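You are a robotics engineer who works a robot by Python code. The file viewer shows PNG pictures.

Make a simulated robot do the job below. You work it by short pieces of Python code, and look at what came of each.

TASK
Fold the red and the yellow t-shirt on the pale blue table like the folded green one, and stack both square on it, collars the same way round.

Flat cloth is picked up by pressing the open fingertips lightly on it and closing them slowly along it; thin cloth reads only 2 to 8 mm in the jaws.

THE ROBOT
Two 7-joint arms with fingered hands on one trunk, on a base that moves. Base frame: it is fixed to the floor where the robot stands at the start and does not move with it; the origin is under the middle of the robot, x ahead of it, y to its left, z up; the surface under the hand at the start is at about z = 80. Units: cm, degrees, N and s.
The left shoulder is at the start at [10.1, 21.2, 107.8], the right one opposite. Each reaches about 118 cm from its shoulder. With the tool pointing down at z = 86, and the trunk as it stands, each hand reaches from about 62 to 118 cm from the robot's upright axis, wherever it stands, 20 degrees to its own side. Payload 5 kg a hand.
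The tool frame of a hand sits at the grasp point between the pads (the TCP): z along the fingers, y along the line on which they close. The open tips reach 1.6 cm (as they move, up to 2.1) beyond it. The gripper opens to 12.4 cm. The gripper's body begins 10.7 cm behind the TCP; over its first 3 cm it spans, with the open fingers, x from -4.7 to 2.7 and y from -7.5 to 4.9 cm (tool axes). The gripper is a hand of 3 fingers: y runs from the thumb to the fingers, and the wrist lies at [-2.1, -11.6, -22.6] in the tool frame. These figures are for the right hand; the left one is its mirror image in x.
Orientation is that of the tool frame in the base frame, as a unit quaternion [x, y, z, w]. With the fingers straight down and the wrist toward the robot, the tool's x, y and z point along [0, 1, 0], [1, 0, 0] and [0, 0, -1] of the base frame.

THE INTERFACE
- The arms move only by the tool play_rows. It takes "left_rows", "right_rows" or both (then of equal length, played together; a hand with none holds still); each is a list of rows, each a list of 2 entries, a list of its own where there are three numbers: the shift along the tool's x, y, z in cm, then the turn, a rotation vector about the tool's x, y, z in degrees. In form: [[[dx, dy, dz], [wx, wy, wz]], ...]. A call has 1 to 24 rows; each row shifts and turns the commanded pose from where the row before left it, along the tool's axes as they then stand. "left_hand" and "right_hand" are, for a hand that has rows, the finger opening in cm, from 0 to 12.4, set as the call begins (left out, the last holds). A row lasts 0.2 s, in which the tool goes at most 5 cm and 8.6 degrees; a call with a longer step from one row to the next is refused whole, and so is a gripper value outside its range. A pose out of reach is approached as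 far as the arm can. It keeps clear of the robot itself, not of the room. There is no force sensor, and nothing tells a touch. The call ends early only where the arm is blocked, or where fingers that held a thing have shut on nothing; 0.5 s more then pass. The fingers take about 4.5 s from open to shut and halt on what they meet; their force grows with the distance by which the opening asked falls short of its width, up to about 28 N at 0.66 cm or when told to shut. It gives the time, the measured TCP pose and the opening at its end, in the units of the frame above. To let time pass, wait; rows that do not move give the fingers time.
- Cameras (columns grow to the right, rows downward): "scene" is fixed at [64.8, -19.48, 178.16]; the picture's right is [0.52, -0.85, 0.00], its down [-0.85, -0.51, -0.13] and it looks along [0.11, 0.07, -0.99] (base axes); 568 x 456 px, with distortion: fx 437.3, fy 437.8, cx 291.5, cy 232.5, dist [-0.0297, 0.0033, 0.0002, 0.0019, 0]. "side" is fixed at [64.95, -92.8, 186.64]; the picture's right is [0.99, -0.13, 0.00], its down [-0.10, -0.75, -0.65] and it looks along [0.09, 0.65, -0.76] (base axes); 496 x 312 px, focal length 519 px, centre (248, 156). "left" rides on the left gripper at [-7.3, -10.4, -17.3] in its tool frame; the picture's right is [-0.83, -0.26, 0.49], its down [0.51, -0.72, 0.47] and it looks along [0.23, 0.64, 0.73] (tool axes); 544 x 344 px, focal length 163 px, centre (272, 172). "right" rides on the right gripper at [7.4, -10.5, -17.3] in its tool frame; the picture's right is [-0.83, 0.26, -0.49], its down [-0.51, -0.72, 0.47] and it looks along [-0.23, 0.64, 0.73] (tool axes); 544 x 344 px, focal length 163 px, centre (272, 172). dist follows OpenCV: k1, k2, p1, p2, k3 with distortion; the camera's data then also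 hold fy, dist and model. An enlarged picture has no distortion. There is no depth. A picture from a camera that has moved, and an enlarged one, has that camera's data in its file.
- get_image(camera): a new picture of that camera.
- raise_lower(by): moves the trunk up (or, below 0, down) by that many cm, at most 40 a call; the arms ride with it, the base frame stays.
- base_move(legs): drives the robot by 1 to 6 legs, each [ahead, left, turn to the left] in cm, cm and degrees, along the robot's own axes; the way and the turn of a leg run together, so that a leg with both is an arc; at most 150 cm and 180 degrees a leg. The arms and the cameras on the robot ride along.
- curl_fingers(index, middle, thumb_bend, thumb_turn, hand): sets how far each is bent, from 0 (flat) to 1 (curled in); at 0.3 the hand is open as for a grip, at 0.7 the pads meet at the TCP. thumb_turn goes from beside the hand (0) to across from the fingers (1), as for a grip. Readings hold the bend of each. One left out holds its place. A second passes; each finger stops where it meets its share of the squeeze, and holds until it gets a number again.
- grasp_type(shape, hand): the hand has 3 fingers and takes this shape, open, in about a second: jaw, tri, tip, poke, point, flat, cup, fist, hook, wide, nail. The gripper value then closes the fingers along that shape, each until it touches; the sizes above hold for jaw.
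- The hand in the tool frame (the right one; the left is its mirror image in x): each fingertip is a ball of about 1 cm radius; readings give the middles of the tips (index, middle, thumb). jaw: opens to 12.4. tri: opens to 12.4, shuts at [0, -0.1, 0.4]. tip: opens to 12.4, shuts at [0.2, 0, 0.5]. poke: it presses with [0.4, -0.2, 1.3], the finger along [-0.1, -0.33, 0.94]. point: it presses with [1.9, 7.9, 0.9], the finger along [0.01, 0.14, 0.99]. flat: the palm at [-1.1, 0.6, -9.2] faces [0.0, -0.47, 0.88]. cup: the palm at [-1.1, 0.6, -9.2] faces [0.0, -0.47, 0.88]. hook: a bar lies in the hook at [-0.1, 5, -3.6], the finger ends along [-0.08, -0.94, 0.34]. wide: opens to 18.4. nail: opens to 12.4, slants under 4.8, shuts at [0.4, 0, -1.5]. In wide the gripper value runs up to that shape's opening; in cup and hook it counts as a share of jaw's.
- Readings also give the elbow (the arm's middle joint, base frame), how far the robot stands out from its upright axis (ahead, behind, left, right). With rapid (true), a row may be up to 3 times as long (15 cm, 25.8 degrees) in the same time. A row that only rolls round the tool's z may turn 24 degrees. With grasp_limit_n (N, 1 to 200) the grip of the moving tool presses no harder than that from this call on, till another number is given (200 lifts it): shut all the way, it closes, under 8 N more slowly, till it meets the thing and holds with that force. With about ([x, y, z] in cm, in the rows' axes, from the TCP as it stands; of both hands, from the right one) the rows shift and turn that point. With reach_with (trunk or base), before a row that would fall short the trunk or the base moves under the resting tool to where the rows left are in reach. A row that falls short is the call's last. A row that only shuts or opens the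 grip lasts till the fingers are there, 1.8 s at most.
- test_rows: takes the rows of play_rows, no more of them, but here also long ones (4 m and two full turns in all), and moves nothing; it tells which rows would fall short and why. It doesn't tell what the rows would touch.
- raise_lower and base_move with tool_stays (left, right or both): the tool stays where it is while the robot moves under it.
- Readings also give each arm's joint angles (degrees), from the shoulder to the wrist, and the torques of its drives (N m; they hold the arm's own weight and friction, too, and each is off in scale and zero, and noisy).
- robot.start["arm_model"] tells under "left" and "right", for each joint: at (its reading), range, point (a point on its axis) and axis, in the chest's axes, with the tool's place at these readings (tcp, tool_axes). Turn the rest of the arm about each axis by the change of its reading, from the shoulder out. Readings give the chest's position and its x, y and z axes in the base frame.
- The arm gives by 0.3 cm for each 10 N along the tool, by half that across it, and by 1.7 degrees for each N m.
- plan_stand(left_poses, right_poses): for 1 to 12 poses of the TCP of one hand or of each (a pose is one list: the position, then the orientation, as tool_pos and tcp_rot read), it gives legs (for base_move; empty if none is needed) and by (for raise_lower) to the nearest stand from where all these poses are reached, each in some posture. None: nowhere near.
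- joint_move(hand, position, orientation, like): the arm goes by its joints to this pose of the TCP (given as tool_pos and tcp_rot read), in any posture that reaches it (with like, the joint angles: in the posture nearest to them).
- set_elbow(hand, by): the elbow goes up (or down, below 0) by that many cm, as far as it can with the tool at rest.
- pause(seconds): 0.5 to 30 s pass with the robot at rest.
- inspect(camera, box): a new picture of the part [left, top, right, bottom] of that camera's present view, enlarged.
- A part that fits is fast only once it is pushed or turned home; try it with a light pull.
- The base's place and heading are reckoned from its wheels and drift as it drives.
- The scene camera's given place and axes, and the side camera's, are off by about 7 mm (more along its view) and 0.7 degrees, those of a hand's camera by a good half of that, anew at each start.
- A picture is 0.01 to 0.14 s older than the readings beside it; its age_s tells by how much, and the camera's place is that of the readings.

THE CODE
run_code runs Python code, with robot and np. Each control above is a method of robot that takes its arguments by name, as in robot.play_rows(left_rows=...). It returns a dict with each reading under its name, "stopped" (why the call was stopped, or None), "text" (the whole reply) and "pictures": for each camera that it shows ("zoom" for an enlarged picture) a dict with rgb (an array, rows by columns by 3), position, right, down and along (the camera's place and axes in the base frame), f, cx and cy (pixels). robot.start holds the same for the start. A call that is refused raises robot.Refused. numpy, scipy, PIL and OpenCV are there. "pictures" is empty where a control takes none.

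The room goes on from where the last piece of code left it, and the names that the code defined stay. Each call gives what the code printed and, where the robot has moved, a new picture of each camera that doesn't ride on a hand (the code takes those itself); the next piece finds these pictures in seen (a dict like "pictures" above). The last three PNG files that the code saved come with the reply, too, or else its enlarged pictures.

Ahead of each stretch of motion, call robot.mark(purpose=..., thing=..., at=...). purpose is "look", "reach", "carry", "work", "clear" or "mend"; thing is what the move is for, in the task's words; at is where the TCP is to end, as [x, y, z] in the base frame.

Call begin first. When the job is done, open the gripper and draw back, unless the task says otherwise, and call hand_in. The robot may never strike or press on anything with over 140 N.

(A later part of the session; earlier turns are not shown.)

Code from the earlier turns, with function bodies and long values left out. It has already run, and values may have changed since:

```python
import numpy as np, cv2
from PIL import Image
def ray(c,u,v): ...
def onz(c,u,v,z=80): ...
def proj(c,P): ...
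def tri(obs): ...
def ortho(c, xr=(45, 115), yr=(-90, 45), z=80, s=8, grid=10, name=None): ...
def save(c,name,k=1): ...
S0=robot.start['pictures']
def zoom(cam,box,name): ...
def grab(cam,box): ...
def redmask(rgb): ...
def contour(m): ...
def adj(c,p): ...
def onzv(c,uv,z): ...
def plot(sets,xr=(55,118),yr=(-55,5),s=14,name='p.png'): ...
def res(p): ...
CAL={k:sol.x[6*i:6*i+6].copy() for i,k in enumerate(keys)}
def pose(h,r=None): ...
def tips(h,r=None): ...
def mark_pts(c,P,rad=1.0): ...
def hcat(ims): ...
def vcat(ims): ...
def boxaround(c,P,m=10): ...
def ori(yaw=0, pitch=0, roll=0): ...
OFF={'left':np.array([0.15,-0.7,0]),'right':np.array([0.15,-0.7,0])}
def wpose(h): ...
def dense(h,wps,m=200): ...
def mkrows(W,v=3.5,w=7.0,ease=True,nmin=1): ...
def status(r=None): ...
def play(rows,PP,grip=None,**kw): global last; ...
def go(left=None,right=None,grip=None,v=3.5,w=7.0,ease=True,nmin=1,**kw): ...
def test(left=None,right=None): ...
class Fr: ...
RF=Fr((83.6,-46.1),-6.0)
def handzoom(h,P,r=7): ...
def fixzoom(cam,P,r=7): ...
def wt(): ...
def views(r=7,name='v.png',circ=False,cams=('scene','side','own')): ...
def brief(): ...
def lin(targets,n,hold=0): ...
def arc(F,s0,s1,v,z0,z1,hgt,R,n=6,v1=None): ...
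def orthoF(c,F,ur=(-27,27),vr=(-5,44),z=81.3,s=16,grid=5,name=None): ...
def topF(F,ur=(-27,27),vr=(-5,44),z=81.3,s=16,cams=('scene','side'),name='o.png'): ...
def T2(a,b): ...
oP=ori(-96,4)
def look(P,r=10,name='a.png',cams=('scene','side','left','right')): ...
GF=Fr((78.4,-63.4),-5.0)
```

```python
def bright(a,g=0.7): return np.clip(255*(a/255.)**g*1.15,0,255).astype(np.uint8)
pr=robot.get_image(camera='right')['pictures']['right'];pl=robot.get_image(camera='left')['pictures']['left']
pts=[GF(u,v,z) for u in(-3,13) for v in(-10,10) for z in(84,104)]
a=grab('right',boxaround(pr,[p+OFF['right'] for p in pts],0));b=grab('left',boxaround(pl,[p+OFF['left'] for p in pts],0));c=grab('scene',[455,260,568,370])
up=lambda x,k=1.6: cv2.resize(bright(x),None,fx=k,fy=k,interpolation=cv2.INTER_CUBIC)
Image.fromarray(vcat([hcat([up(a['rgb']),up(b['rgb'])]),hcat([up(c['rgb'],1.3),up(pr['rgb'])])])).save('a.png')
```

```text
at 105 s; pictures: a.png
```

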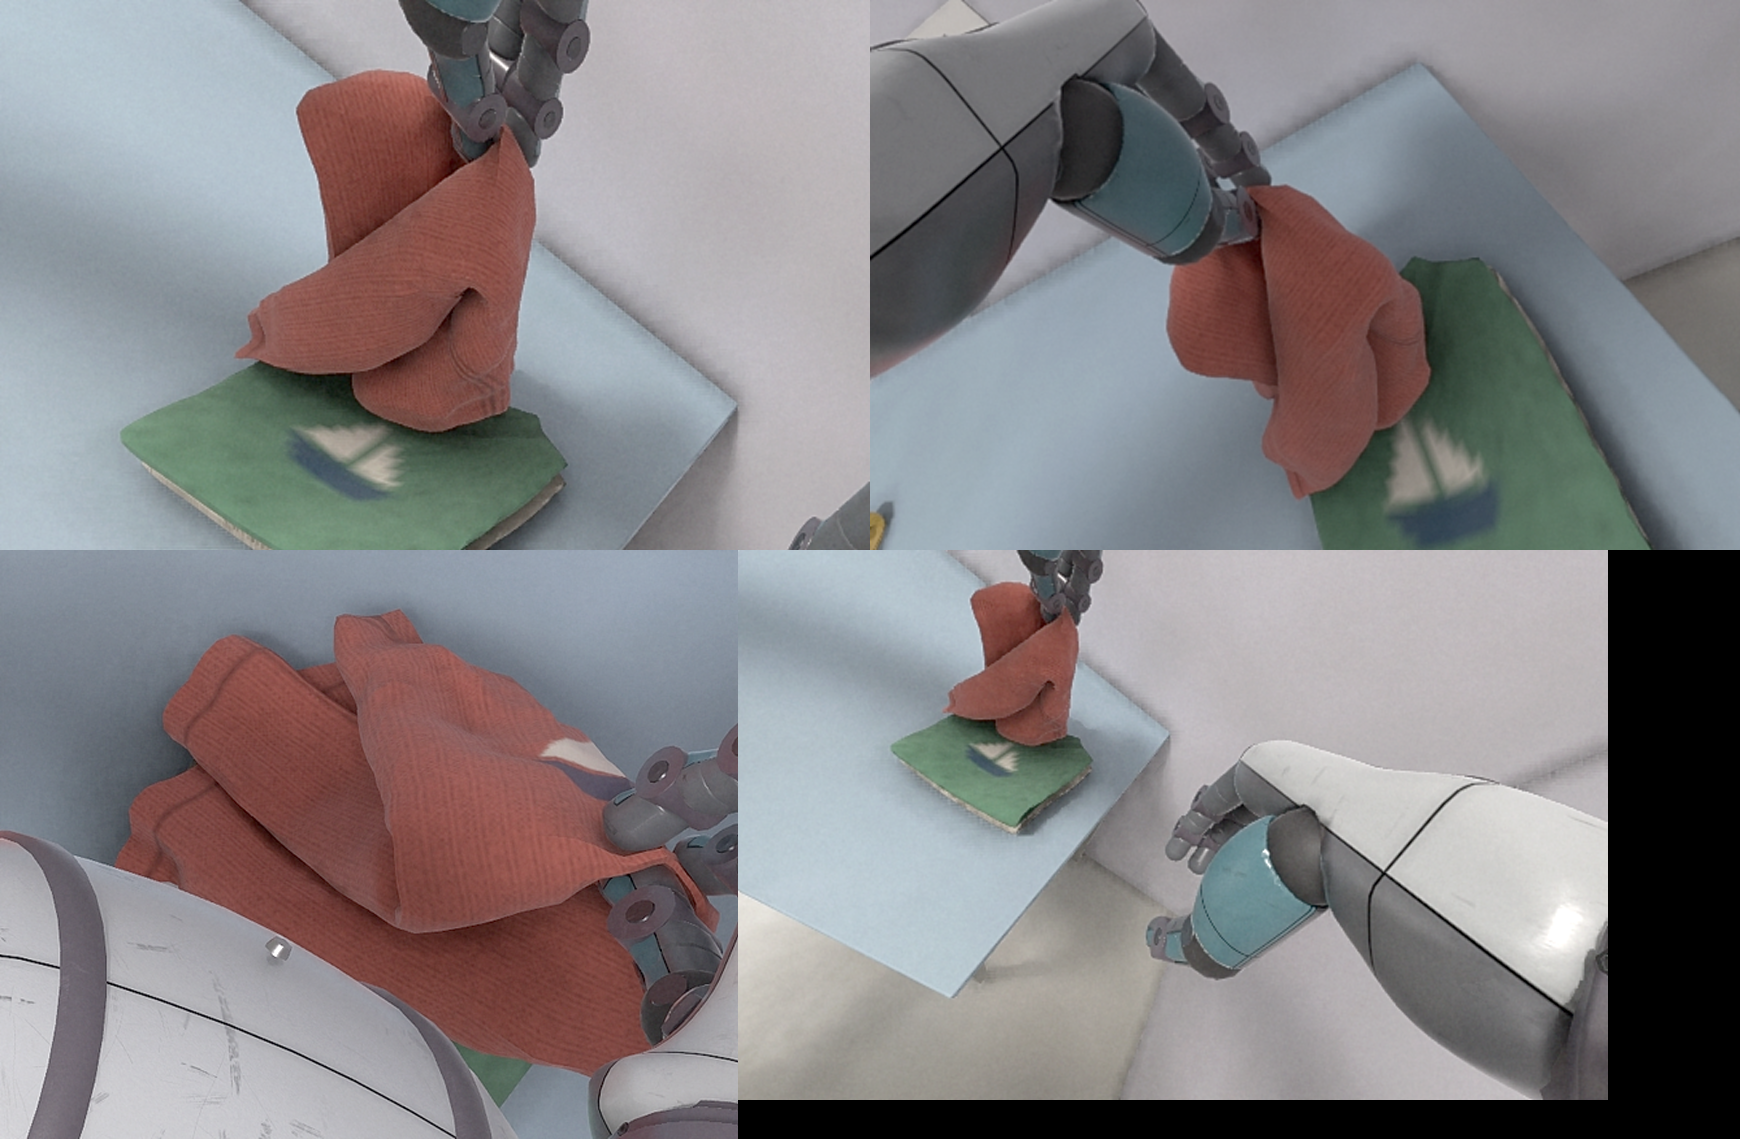

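```python
def hc(c,h):
    # hand camera picture -> corrected, in world frame
    d=dict(c);p,R=pose(h);d['position']=np.array(c['position'])-OFF[h]+(R.apply([0,0.8,0]) if h=='right' else 0);return d
A=hc(a,'right');B=hc(b,'left');Cc=adj(c,CAL['scene'])
def T3(pa=None,pb=None,pc=None):
    ob=[]
    if pa: ob.append((A,pa[0]/1.6,pa[1]/1.6))
    if pb: ob.append((B,(pb[0]-870)/1.6,pb[1]/1.6))
    if pc: ob.append((Cc,pc[0]/1.3,(pc[1]-550)/1.3))
    P,e=tri(ob);return np.round(GF.inv(P),1).tolist(),round(P[2],1),[x.tolist() for x in e]
print('notch',T3((470,290),(1375,308)));print('hemR',T3((238,357),(1298,497)));print('creaseL',T3((303,100),(1175,350),(400,930)))
print('shoulderR',T3((508,412),(1428,375)));print('peak',T3((505,125),(1250,188),(715,922)));print('bulge',T3((358,385),(1385,425)));print('hemR2',T3((238,357),(1298,497),(118,868)))
```

```text
notch ([0.4, -3.2], np.float64(97.5), [[9.0, 1.9], [-4.3, 8.8]])
hemR ([-1.4, 8.8], np.float64(84.0), [[10.7, 4.1], [-5.4, 7.3]])
creaseL ([0.5, 5.6], np.float64(100.0), [[9.7, 5.9], [-6.1, 16.5], [13.1, -8.0]])
shoulderR ([0.6, -4.6], np.float64(91.0), [[-12.3, -4.5], [8.9, -10.8]])
peak ([5.3, -0.8], np.float64(102.7), [[10.6, 5.2], [-7.0, 5.8], [-3.4, 2.7]])
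bulge ([-1.0, 0.9], np.float64(88.4), [[13.9, 3.1], [-6.2, 12.3]])
hemR2 ([-1.3, 8.8], np.float64(84.0), [[11.3, 3.9], [-5.6, 6.2], [-2.0, 1.6]])
at 105 s; pictures: none, as the robot has not moved
```

```python
robot.mark(purpose='mend',thing='folded red t-shirt',at=GF(7,0,106.5).tolist())
go(left=[(GF(7,0,106.5),ori(-5,10))],v=1.8)
def three(pts,name='a.png',sb=None):
    global A,B,Cc
    pr=robot.get_image(camera='right')['pictures']['right'];pl=robot.get_image(camera='left')['pictures']['left']
    a=grab('right',boxaround(pr,[p+OFF['right'] for p in pts],0));b=grab('left',boxaround(pl,[p+OFF['left'] for p in pts],0));c=grab('scene',sb or boxaround(adj(S0['scene'],CAL['scene']),pts,0))
    A=hc(a,'right');B=hc(b,'left');Cc=adj(c,CAL['scene'])
    Image.fromarray(vcat([hcat([up(a['rgb']),up(b['rgb'])]),hcat([up(c['rgb'],1.3),up(pr['rgb'])])])).save(name)
three([GF(u,v,z) for u in(-3,13) for v in(-10,10) for z in(84,108)])
```

```text
at 108 s; pictures: scene, side, a.png
```

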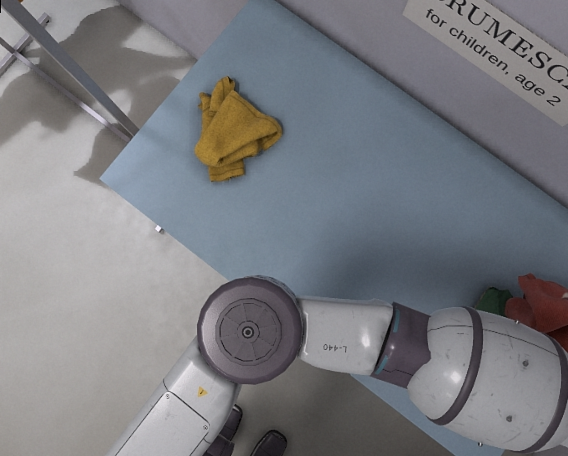

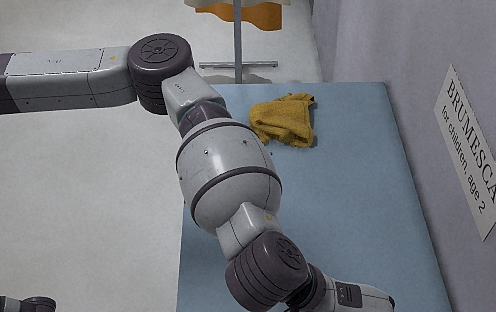

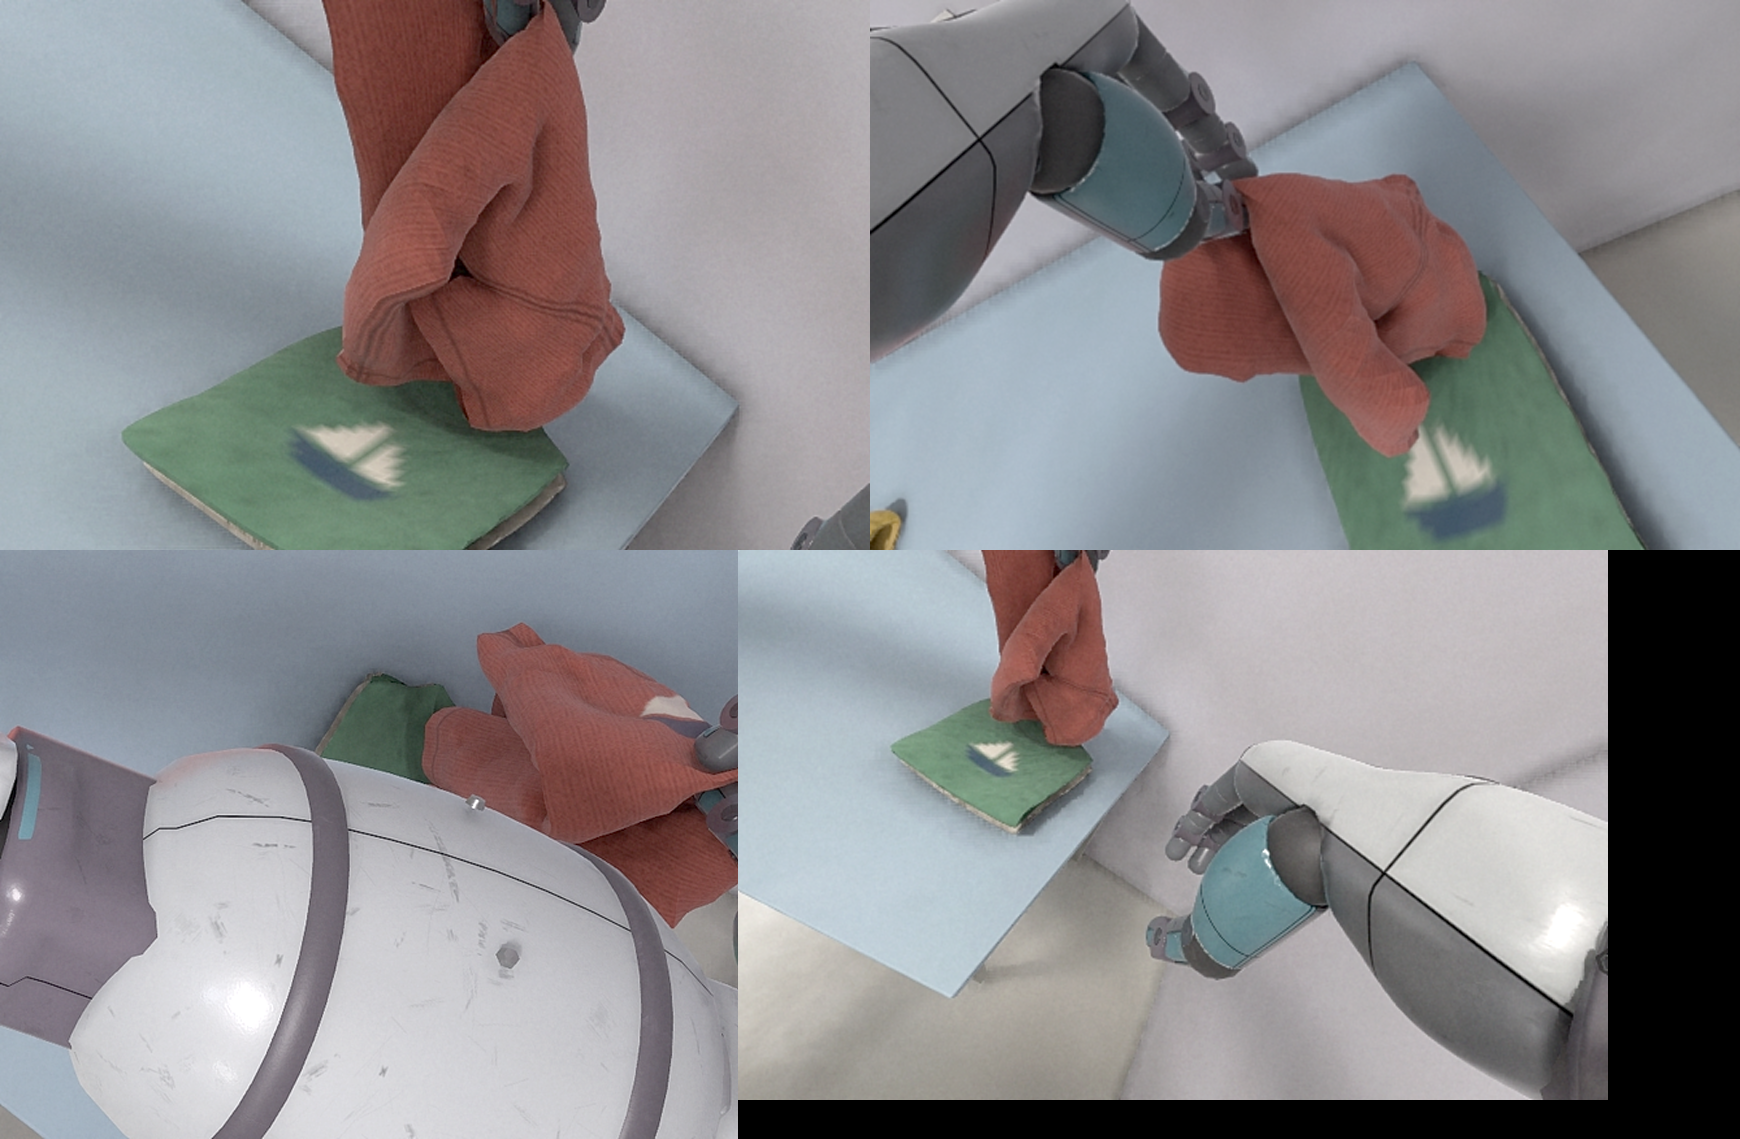

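```python
XF=Fr((100.5,-27.0),84.0)
o=ori(-6,0)
robot.mark(purpose='mend',thing='red t-shirt, back onto the table',at=XF(0,17,84).tolist())
go(left=[([76,-45,106.5],ori(-6,5)),(XF(0,36,105),o),(XF(0,38,101),o)],v=2.6);status()
V=look(XF(0,38,92),r=13,cams=('scene','side','left','right'))
```

```text
left world [ 62.63 -23.   101.15] err [-0.08  0.03  0.15] 0.3deg grip 0.0 q [120.2, 55.2, -89.2, 136.0, 56.2, -82.1, 77.6] elb [42.08, 22.68, 123.0]
    tips [[63.14, -24.09, 100.47], [63.3, -21.54, 100.79], [61.46, -22.81, 100.73]] tau [32.45, 0.08, 13.38, -1.46, -0.89, 0.1, 0.21]
right world [ 62.11 -85.96 100.22] err [0.11 0.04 0.22] 0.4deg grip 4.52 q [67.0, 99.3, -42.6, 122.3, 74.2, -50.3, 33.6] elb [9.39, -104.2, 127.89]
    tips [[65.44, -85.14, 99.67], [65.5, -87.58, 99.75], [58.78, -85.96, 99.77]] tau [15.88, 30.79, 17.38, -2.52, -0.75, 0.74, 0.15]
right no view
at 114 s; pictures: scene, side, a.png
```

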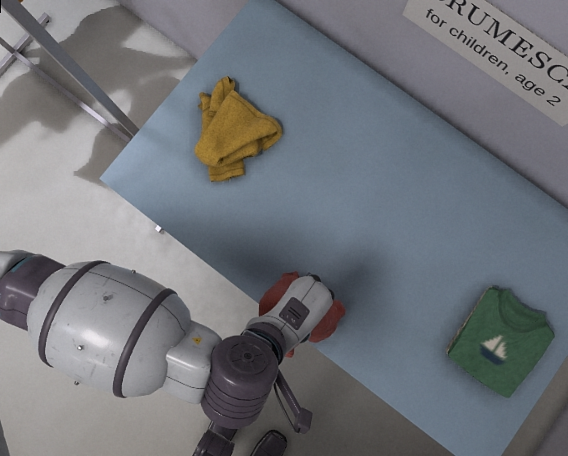

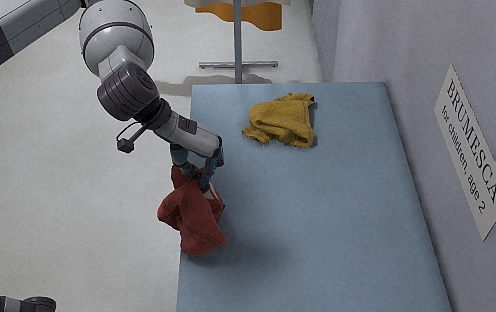

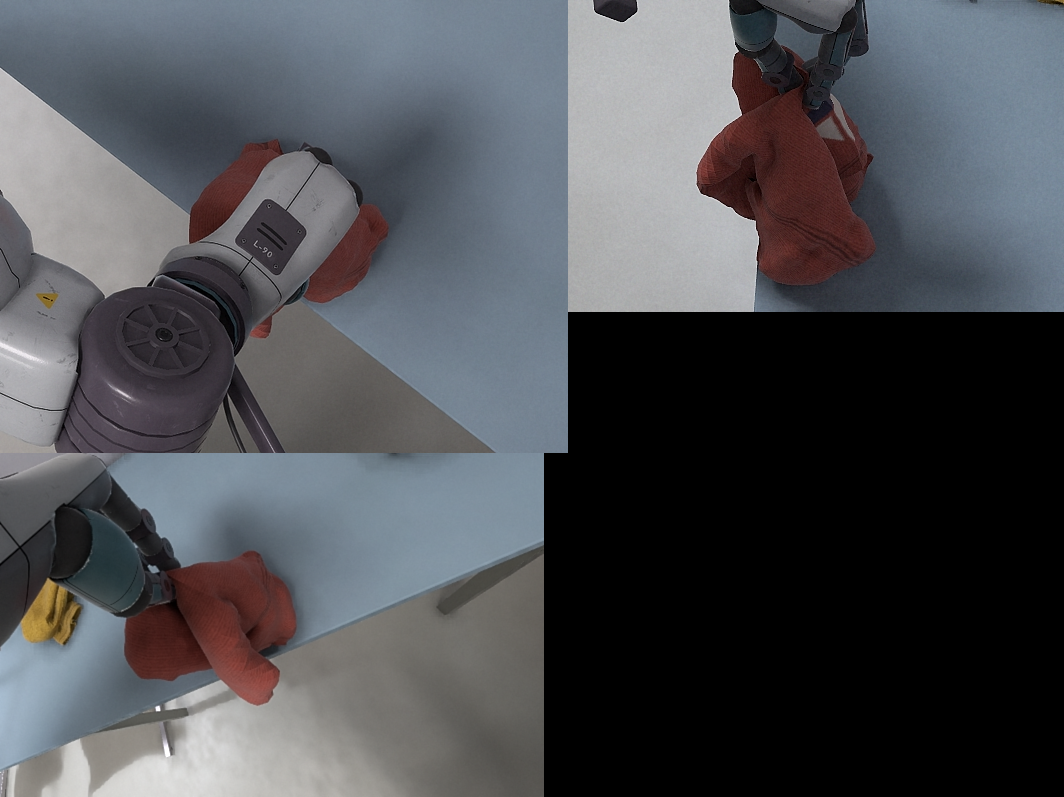

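```python
go(left=[(XF(0,40,99),o),(XF(0,36,94.5),o),(XF(0,28,89),o),(XF(0,19.5,84.3),o)],v=1.8);status()
V=look(XF(0,28,82),r=15,cams=('scene','side','left'))
```

```text
left world [ 81.05 -24.88  84.51] err [-0.06  0.08  0.21] 0.3deg grip 0.0 q [108.5, 42.8, -95.2, 105.3, 44.8, -63.8, 69.4] elb [48.6, 15.29, 115.11]
    tips [[81.56, -25.97, 83.84], [81.71, -23.42, 84.14], [79.88, -24.69, 84.1]] tau [42.04, 2.63, 16.34, 1.58, -0.72, 0.27, 0.22]
right world [ 62.1  -85.95 100.22] err [0.1  0.05 0.22] 0.4deg grip 4.52 q [67.0, 99.3, -42.5, 122.3, 74.3, -50.4, 33.6] elb [9.39, -104.2, 127.89]
    tips [[65.43, -85.13, 99.67], [65.49, -87.57, 99.75], [58.77, -85.95, 99.77]] tau [15.82, 32.4, 16.63, -1.25, -0.86, 0.72, 0.17]
at 120 s; pictures: scene, side, a.png
```

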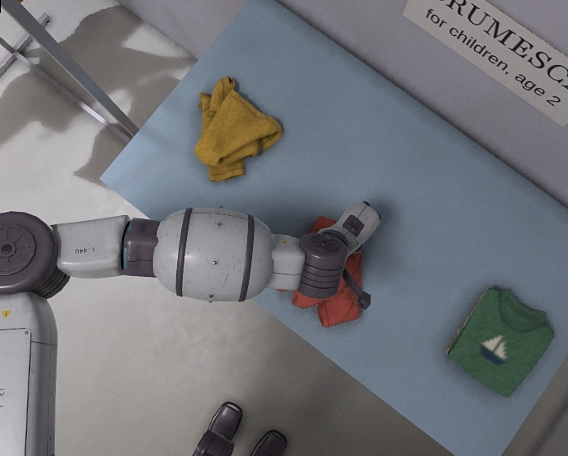

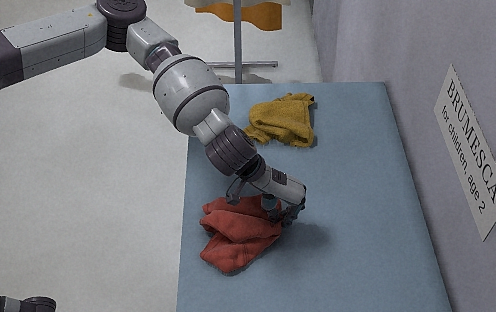

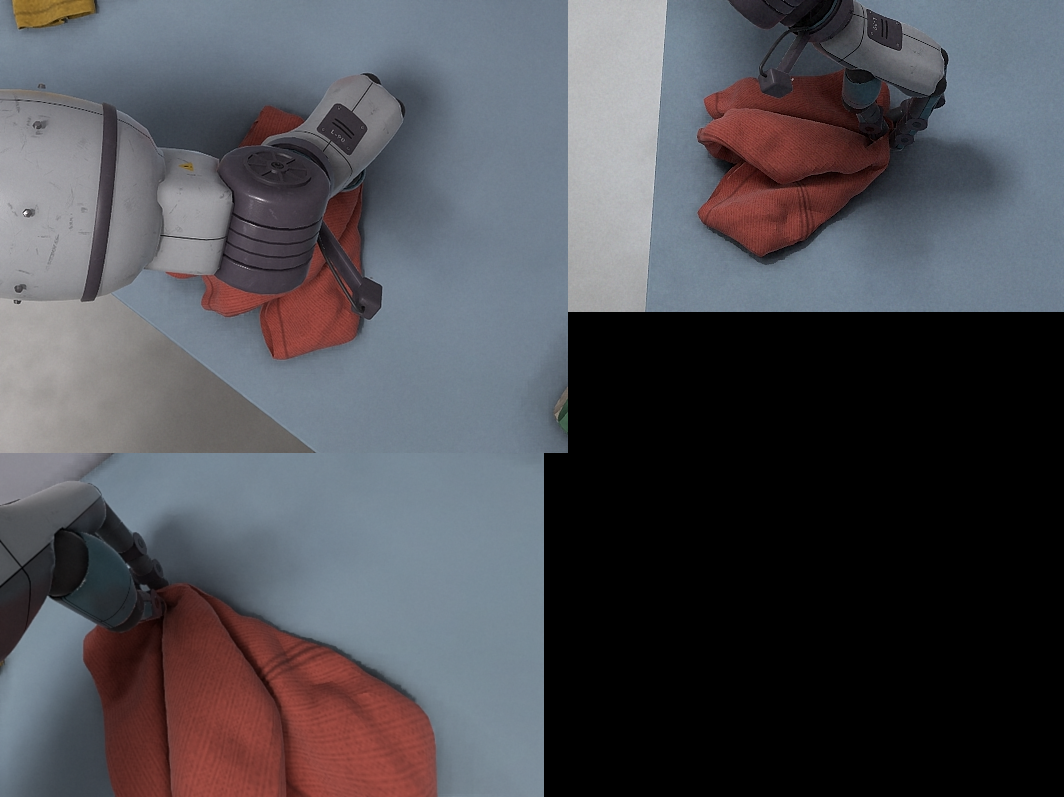

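```python
robot.mark(purpose='clear',thing='red t-shirt',at=[74,-2,95])
play(*lin({'left':(XF(0,19.5,85.0),o)},6),grip={'left':4.6})
go(left=[(XF(1,20,90),o),([78,-12,94],ori(-25)),([73,-3,94],ori(-50))],right=[([63,-75,99],ori(10)),([66,-60,97],ori(30)),([68,-48,95],ori(45))],v=3.5);status()
V=look(XF(0,28,82),r=15)
def topW(xr,yr,z=82,s=20,name='o.png',cams=('scene','side')):
    ims=[]
    for cam in cams:
        c=adj(S0[cam],CAL[cam]);b=boxaround(c,[[x,y,z] for x in xr for y in yr],0)
        ims.append(orthoF(adj(grab(cam,b),CAL[cam]),Fr((0,0),0),xr,yr,z,s))
    Image.fromarray(hcat(ims)).save(name)
topW((55,88),(-42,-8),s=24)
```

```text
left world [72.95 -3.02 94.29] err [-0.05 -0.02  0.29] 0.2deg grip 4.64 q [115.3, 71.5, -92.6, 107.4, 97.8, -49.1, -17.6] elb [30.4, 29.8, 120.89]
    tips [[74.39, -6.13, 93.8], [76.28, -4.46, 93.81], [70.76, -0.45, 93.87]] tau [31.62, 3.1, 16.47, -0.13, 0.62, 0.77, 0.21]
right world [ 68.1  -47.89  95.17] err [0.1  0.11 0.17] 0.3deg grip 4.52 q [79.3, 51.2, -48.3, 122.6, 65.3, -73.8, 13.7] elb [37.1, -92.4, 103.7]
    tips [[69.87, -44.96, 94.62], [71.64, -46.64, 94.69], [65.75, -50.25, 94.73]] tau [34.07, 13.8, 15.19, 3.83, -0.48, 0.81, 0.3]
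at 125 s; pictures: scene, side, a.png, o.png
```

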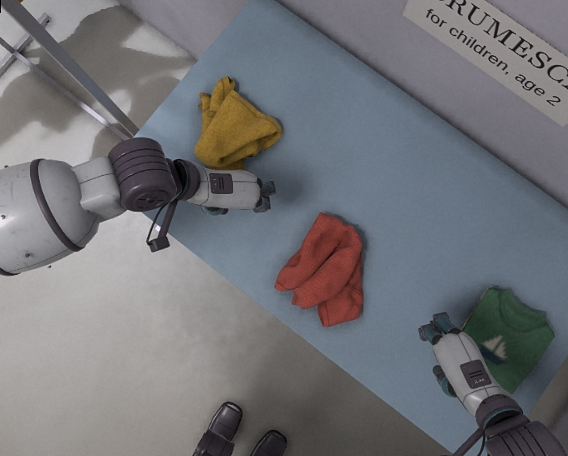

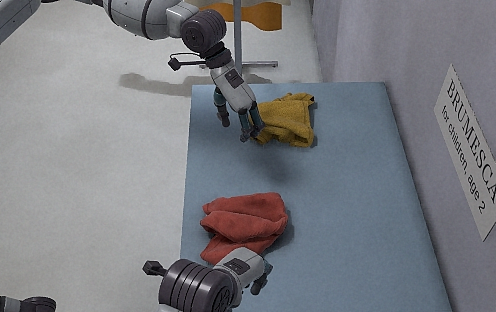

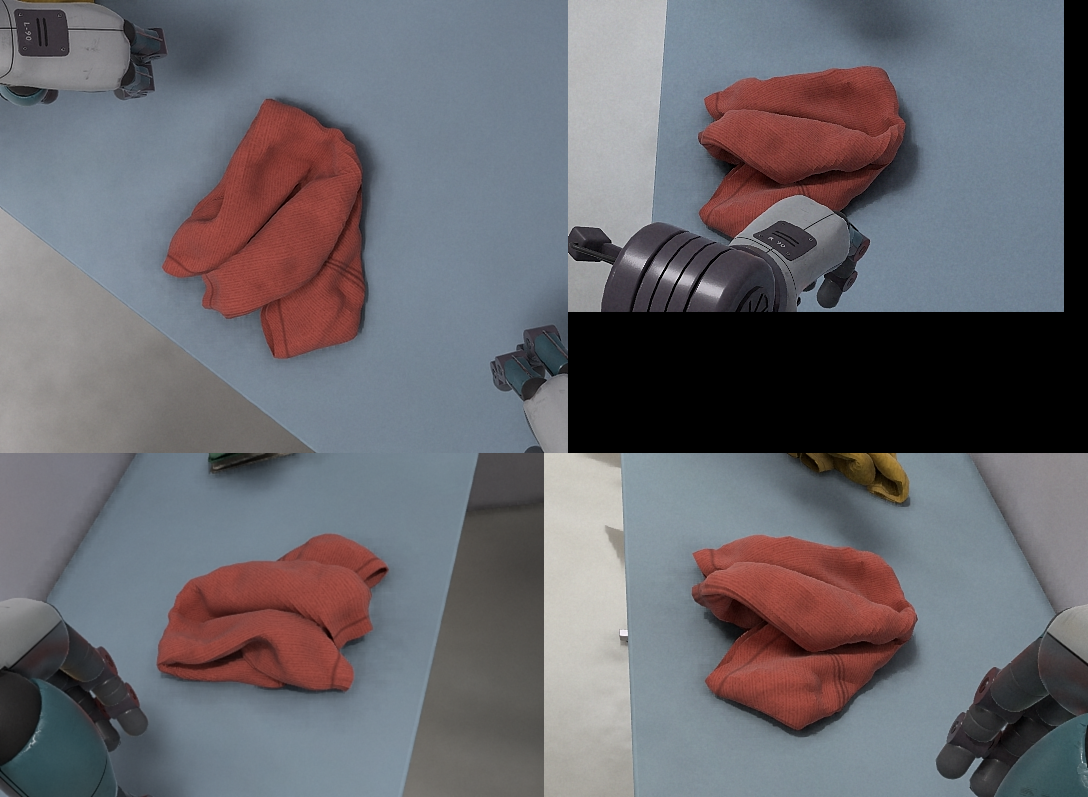

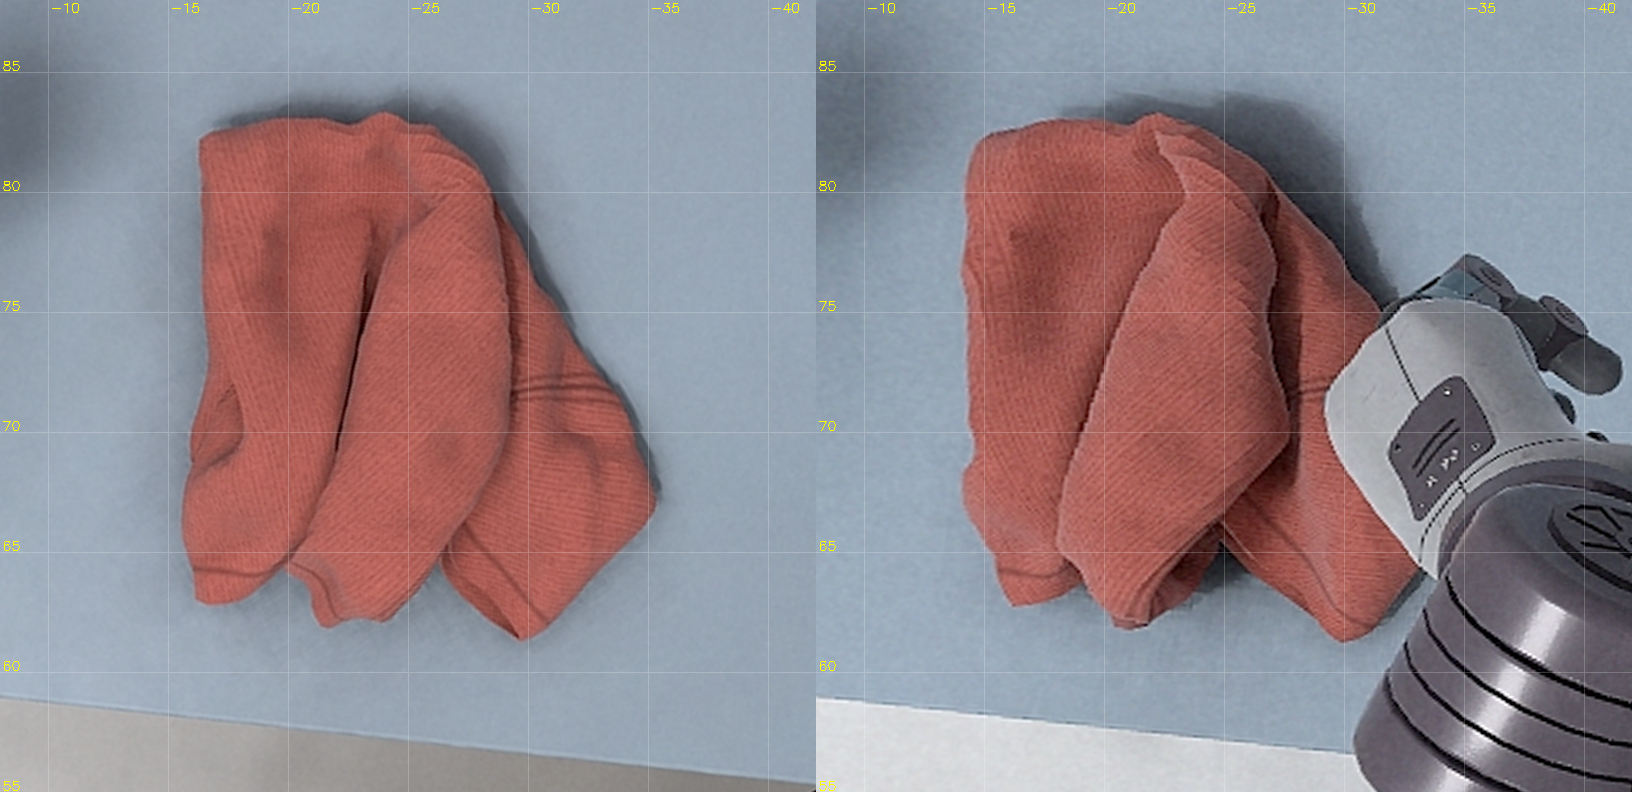

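```python
def look2(P,r=5,name='a.png',cams=('scene','side','left','right'),k=1.5):
    ims=[];V={}
    for cam in cams:
        try:
            c=fixzoom(cam,P,r) if cam in('scene','side') else handzoom(cam,P,r)
            if cam=='right': c['position']=c['position']+pose('right')[1].apply([0,0.8,0])
            V[cam]=c;ims.append(cv2.resize(bright(c['rgb']),None,fx=k,fy=k,interpolation=cv2.INTER_CUBIC))
        except Exception as e: print(cam,'no view');ims.append(np.zeros((10,10,3),np.uint8))
    W=int(568*k);H=int(456*k);im=np.zeros((H*((len(ims)+1)//2),2*W,3),np.uint8);offs={}
    for i,(x,cam) in enumerate(zip(ims,cams)):
        ox,oy=(i%2)*W,(i//2)*H;im[oy:oy+x.shape[0],ox:ox+x.shape[1]]=x[:H,:W];offs[cam]=(ox,oy)
    Image.fromarray(im).save(name)
    global LV;LV=(V,offs,k);return V
def TT(**kw):
    V,offs,k=LV;P,e=tri([(V[c],(p[0]-offs[c][0])/k,(p[1]-offs[c][1])/k) for c,p in kw.items()]);return np.round(P,1).tolist(),[x.tolist() for x in e]
look2([65.5,-22,83],r=6);
```

```text
at 125 s; pictures: a.png
```

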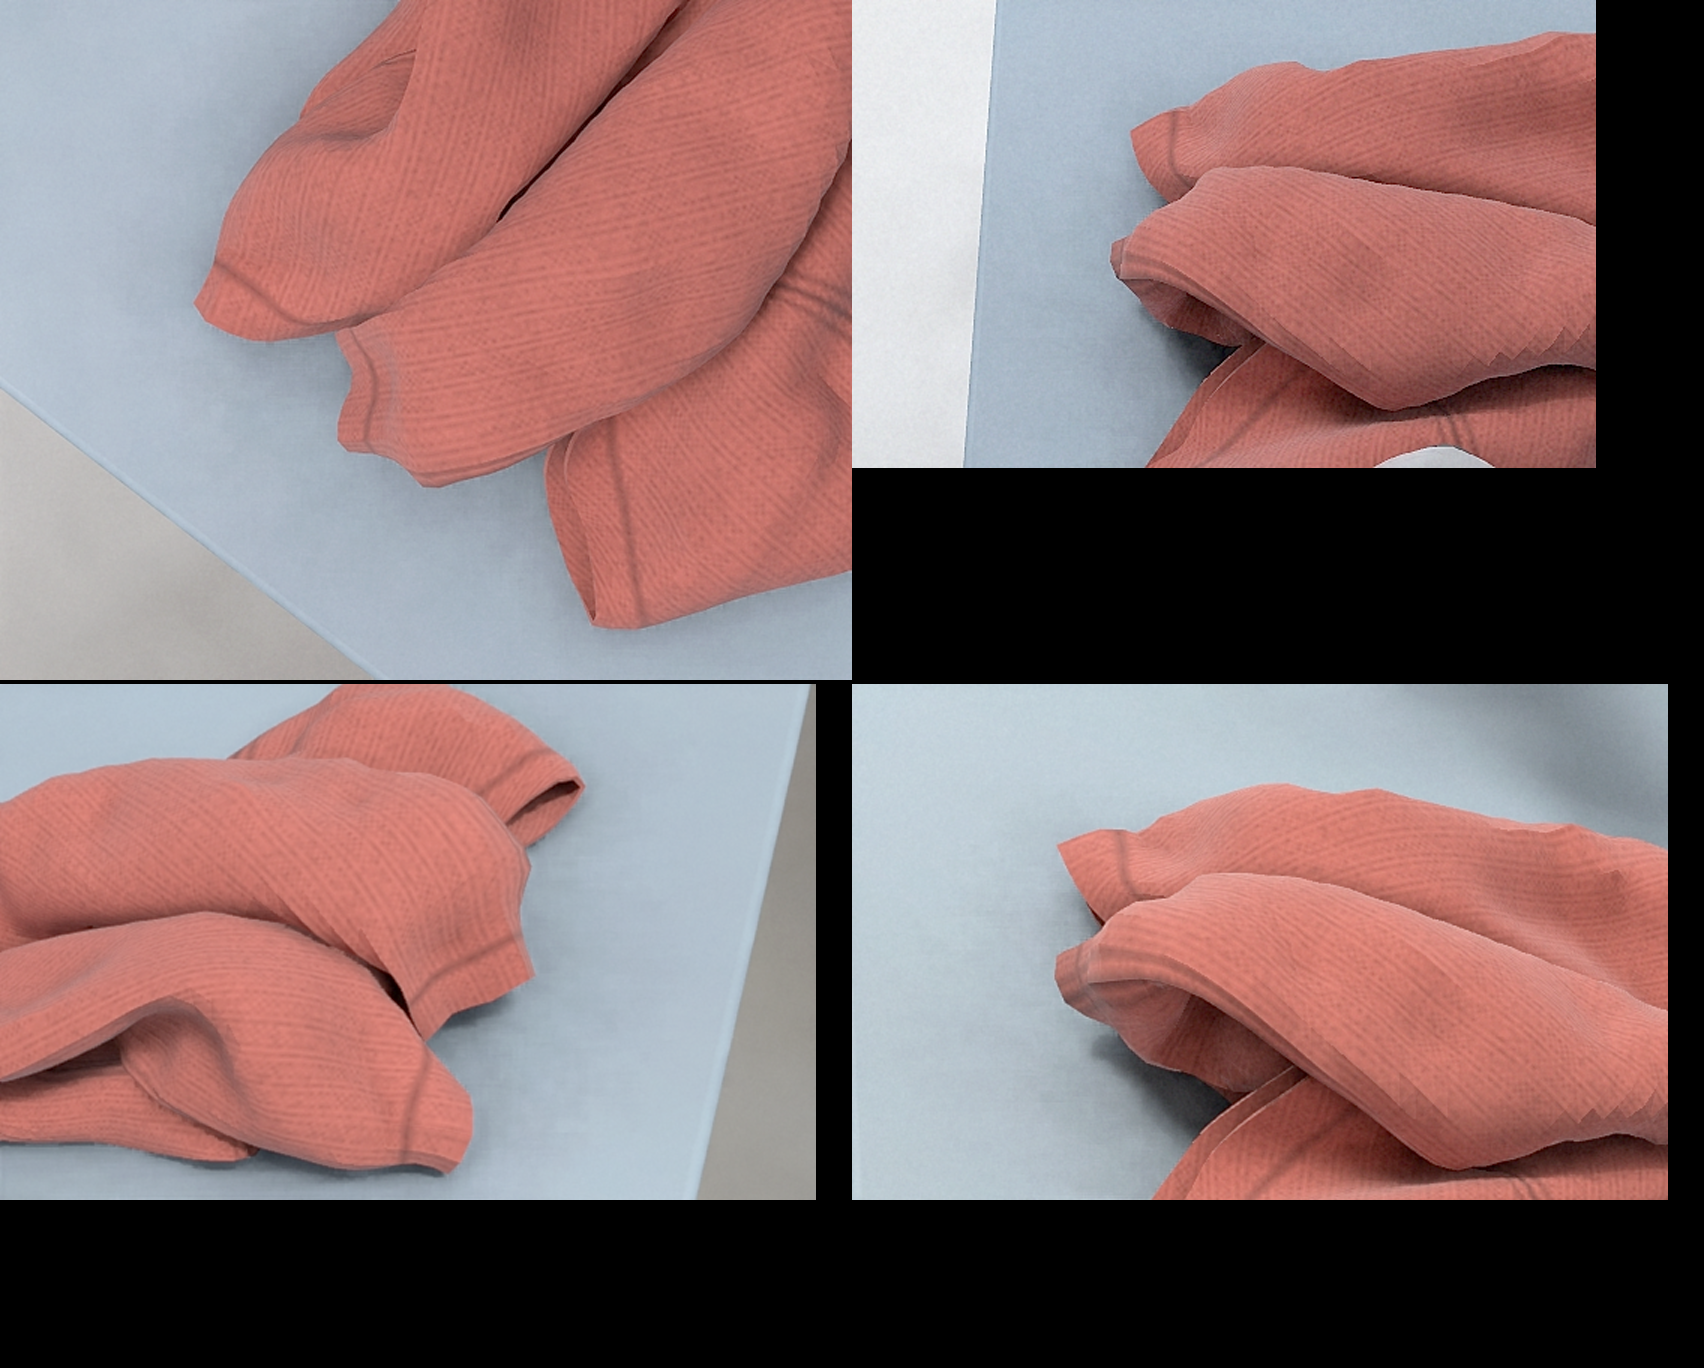

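```python
print('hem a',TT(scene=(340,440),left=(535,977),right=(1057,962),side=(1112,243)))
print('hem b',TT(scene=(340,332),left=(420,1040)))
print('arch',TT(scene=(428,487),left=(528,868),right=(1088,978),side=(1122,277)))
print('left corner',TT(scene=(195,303),left=(452,1174),right=(1058,846),side=(1131,132)))
print('left hem2',TT(scene=(240,340),left=(472,1110)))
print('cuff',TT(scene=(595,625),left=(584,785)))
print('seam knee',TT(side=(1393,408),right=(1455,1168)))
```

```text
hem a ([61.8, -21.4, 83.4], [[-1.8, 3.5], [17.1, 2.2], [25.8, 2.1], [-2.5, -0.3]])
hem b ([64.7, -19.9, 83.0], [[2.0, -6.1], [6.9, -1.1]])
arch ([62.1, -23.8, 85.1], [[-4.6, 0.0], [20.3, -1.9], [28.5, 6.9], [-2.7, -2.2]])
left corner ([62.9, -16.1, 82.1], [[-3.8, 2.1], [25.6, 1.5], [27.0, 7.7], [1.0, -4.3]])
left hem2 ([63.2, -17.7, 82.9], [[2.7, -7.2], [9.0, -1.0]])
cuff ([61.6, -29.7, 82.0], [[3.2, -6.8], [8.1, -1.6]])
seam knee ([70.0, -27.4, 82.0], [[-2.0, -5.0], [2.1, 5.5]])
at 125 s; pictures: none, as the robot has not moved
```

```python
oR=ori(84,0)
test(left=[([64.5,-17,88],ori(-60)),([64.5,-17,82.2],ori(-60)),(XF(6.5,20,97),ori(-60)),(XF(6.5,2,84),ori(-60))],right=[([62.7,-23.3,88],oR),([66,-36,88],oR),(XF(-13,20,97),oR),(XF(-13,1,84),oR)])
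robot.mark(purpose='mend',thing='red t-shirt, right hem corner',at=[62.7,-23.3,82.9])
go(right=[([64,-30,92],ori(76)),([62.7,-23.3,87.5],oR)],grip={'right':4.0},v=3.2);status()
V=look2([63,-23,84],r=6)
```

```text
every row is in reach
left fingertips at the last pose, as now bent (base frame): [[100.8, -24.2, 83.7], [103.0, -23.0, 83.7], [98.2, -18.0, 83.9]]
right fingertips at the last pose, as now bent (base frame): [[97.8, -37.0, 83.7], [100.3, -37.3, 83.7], [98.0, -43.8, 83.8]]
left world [72.93 -2.99 94.32] err [-0.07  0.01  0.32] 0.3deg grip 4.64 q [115.3, 71.5, -92.6, 107.4, 97.8, -49.1, -17.6] elb [30.41, 29.8, 120.99]
    tips [[74.37, -6.1, 93.83], [76.26, -4.43, 93.85], [70.74, -0.42, 93.9]] tau [31.38, 2.82, 16.34, 0.08, 0.74, 0.97, 0.23]
right world [ 62.79 -23.21  87.58] err [0.09 0.09 0.08] 0.4deg grip 3.84 q [82.1, 25.5, -62.2, 111.2, 69.0, -73.2, -11.9] elb [47.7, -74.69, 97.1]
    tips [[62.29, -20.11, 87.07], [64.69, -20.35, 86.98], [62.43, -26.21, 87.17]] tau [39.14, 2.95, 15.49, 6.91, 0.02, 0.82, 0.24]
at 128 s; pictures: scene, side, a.png
```

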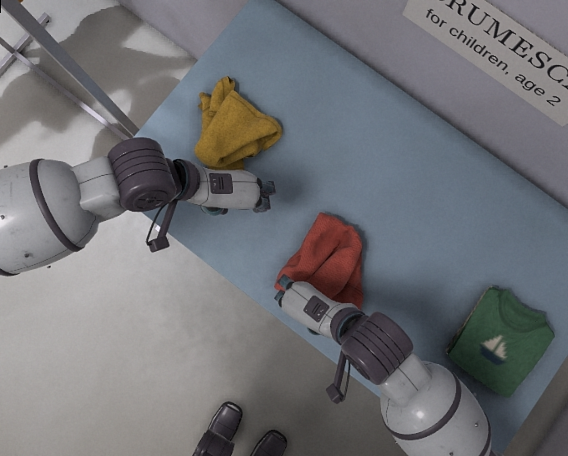

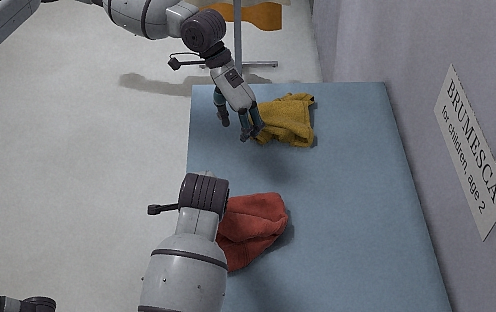

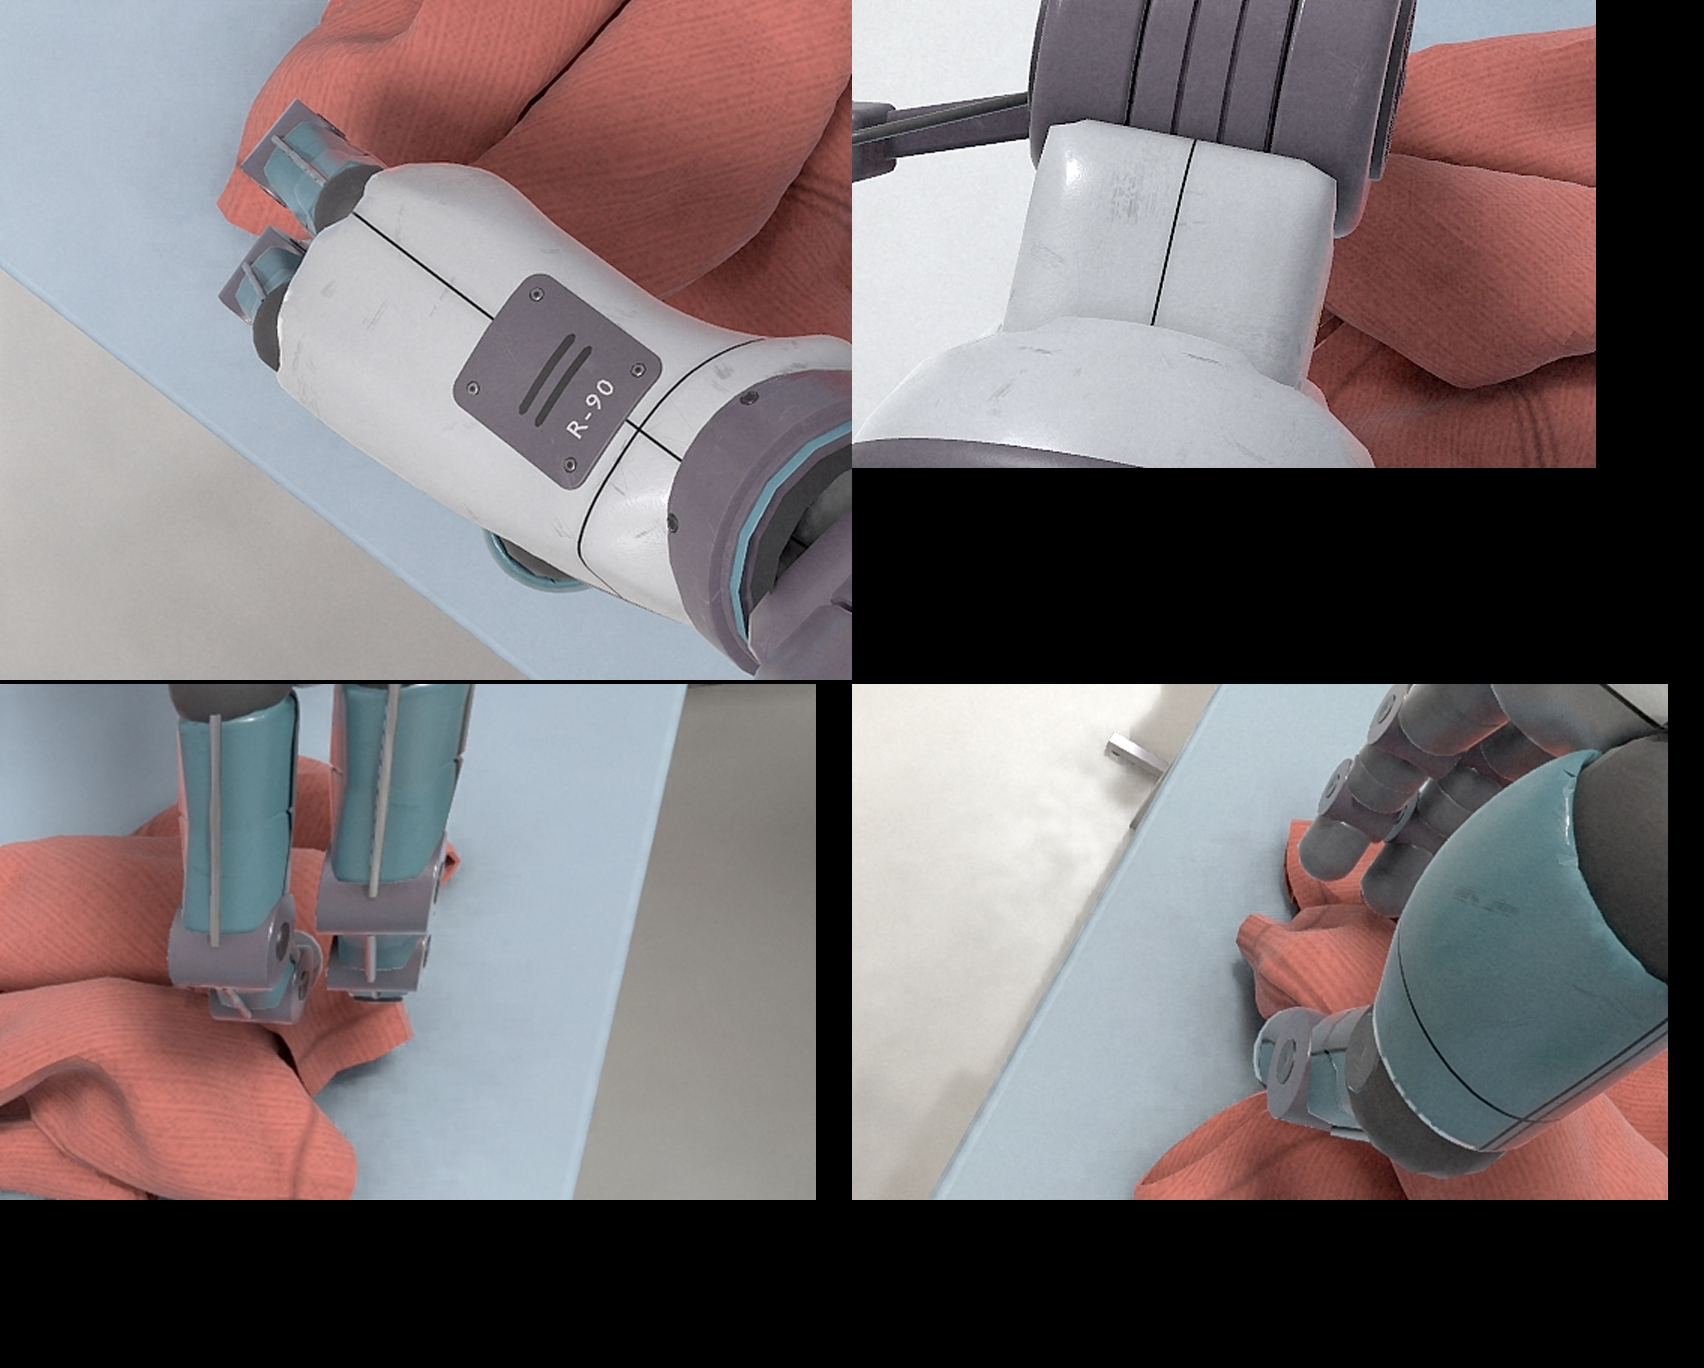

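```python
go(right=[([62.9,-23.1,83.0],oR)],v=1.2)
play(*lin({'right':([62.9,-23.1,83.0],oR)},8,hold=1),grip={'right':0});brief()
go(right=[([63.0,-24,87],oR),([66,-31,90],oR),([69,-38,90],oR)],left=[([70,-6,92],ori(-55)),([67,-11,90],ori(-60)),([66,-13,89],ori(-60))],v=2.2);status()
V=look2([70,-25,84],r=13)
```

```text
l z 94.00 err [-0.07  0.02  0.3 ] rot [ 0.   0.  -0.2] g 4.64 [[-0.91, 3.31, 0.49], [1.61, 3.25, 0.48], [-0.01, -3.38, 0.42]] [31.66, 2.25, 16.56, -0.2, 0.71, 0.87, 0.27]
r z 83.00 err [0.08 0.03 0.07] rot [-0.  -0.3 -0. ] g 0.0 [[0.9, 0.31, 0.49], [-1.54, 0.22, 0.33], [-0.07, -1.06, 0.4]] [39.16, 2.58, 14.85, 7.59, 0.1, 0.57, 0.14]
left world [ 65.92 -12.93  89.21] err [-0.08  0.07  0.21] 0.4deg grip 4.64 q [111.1, 68.6, -94.6, 118.0, 89.7, -44.9, -12.8] elb [32.41, 28.79, 119.09]
    tips [[66.79, -16.25, 88.7], [68.94, -14.93, 88.72], [64.21, -10.01, 88.81]] tau [30.55, 3.6, 15.04, 0.97, 0.68, 0.92, 0.21]
right world [ 69.08 -37.95  90.09] err [0.08 0.05 0.09] 0.2deg grip 0.0 q [83.0, 38.2, -55.4, 107.9, 82.7, -74.1, -26.9] elb [44.12, -84.21, 100.9]
    tips [[68.22, -37.55, 89.6], [70.64, -37.89, 89.77], [69.04, -39.01, 89.69]] tau [40.68, 8.31, 15.62, 6.17, 0.24, 0.49, 0.18]
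at 136 s; pictures: scene, side, a.png
```

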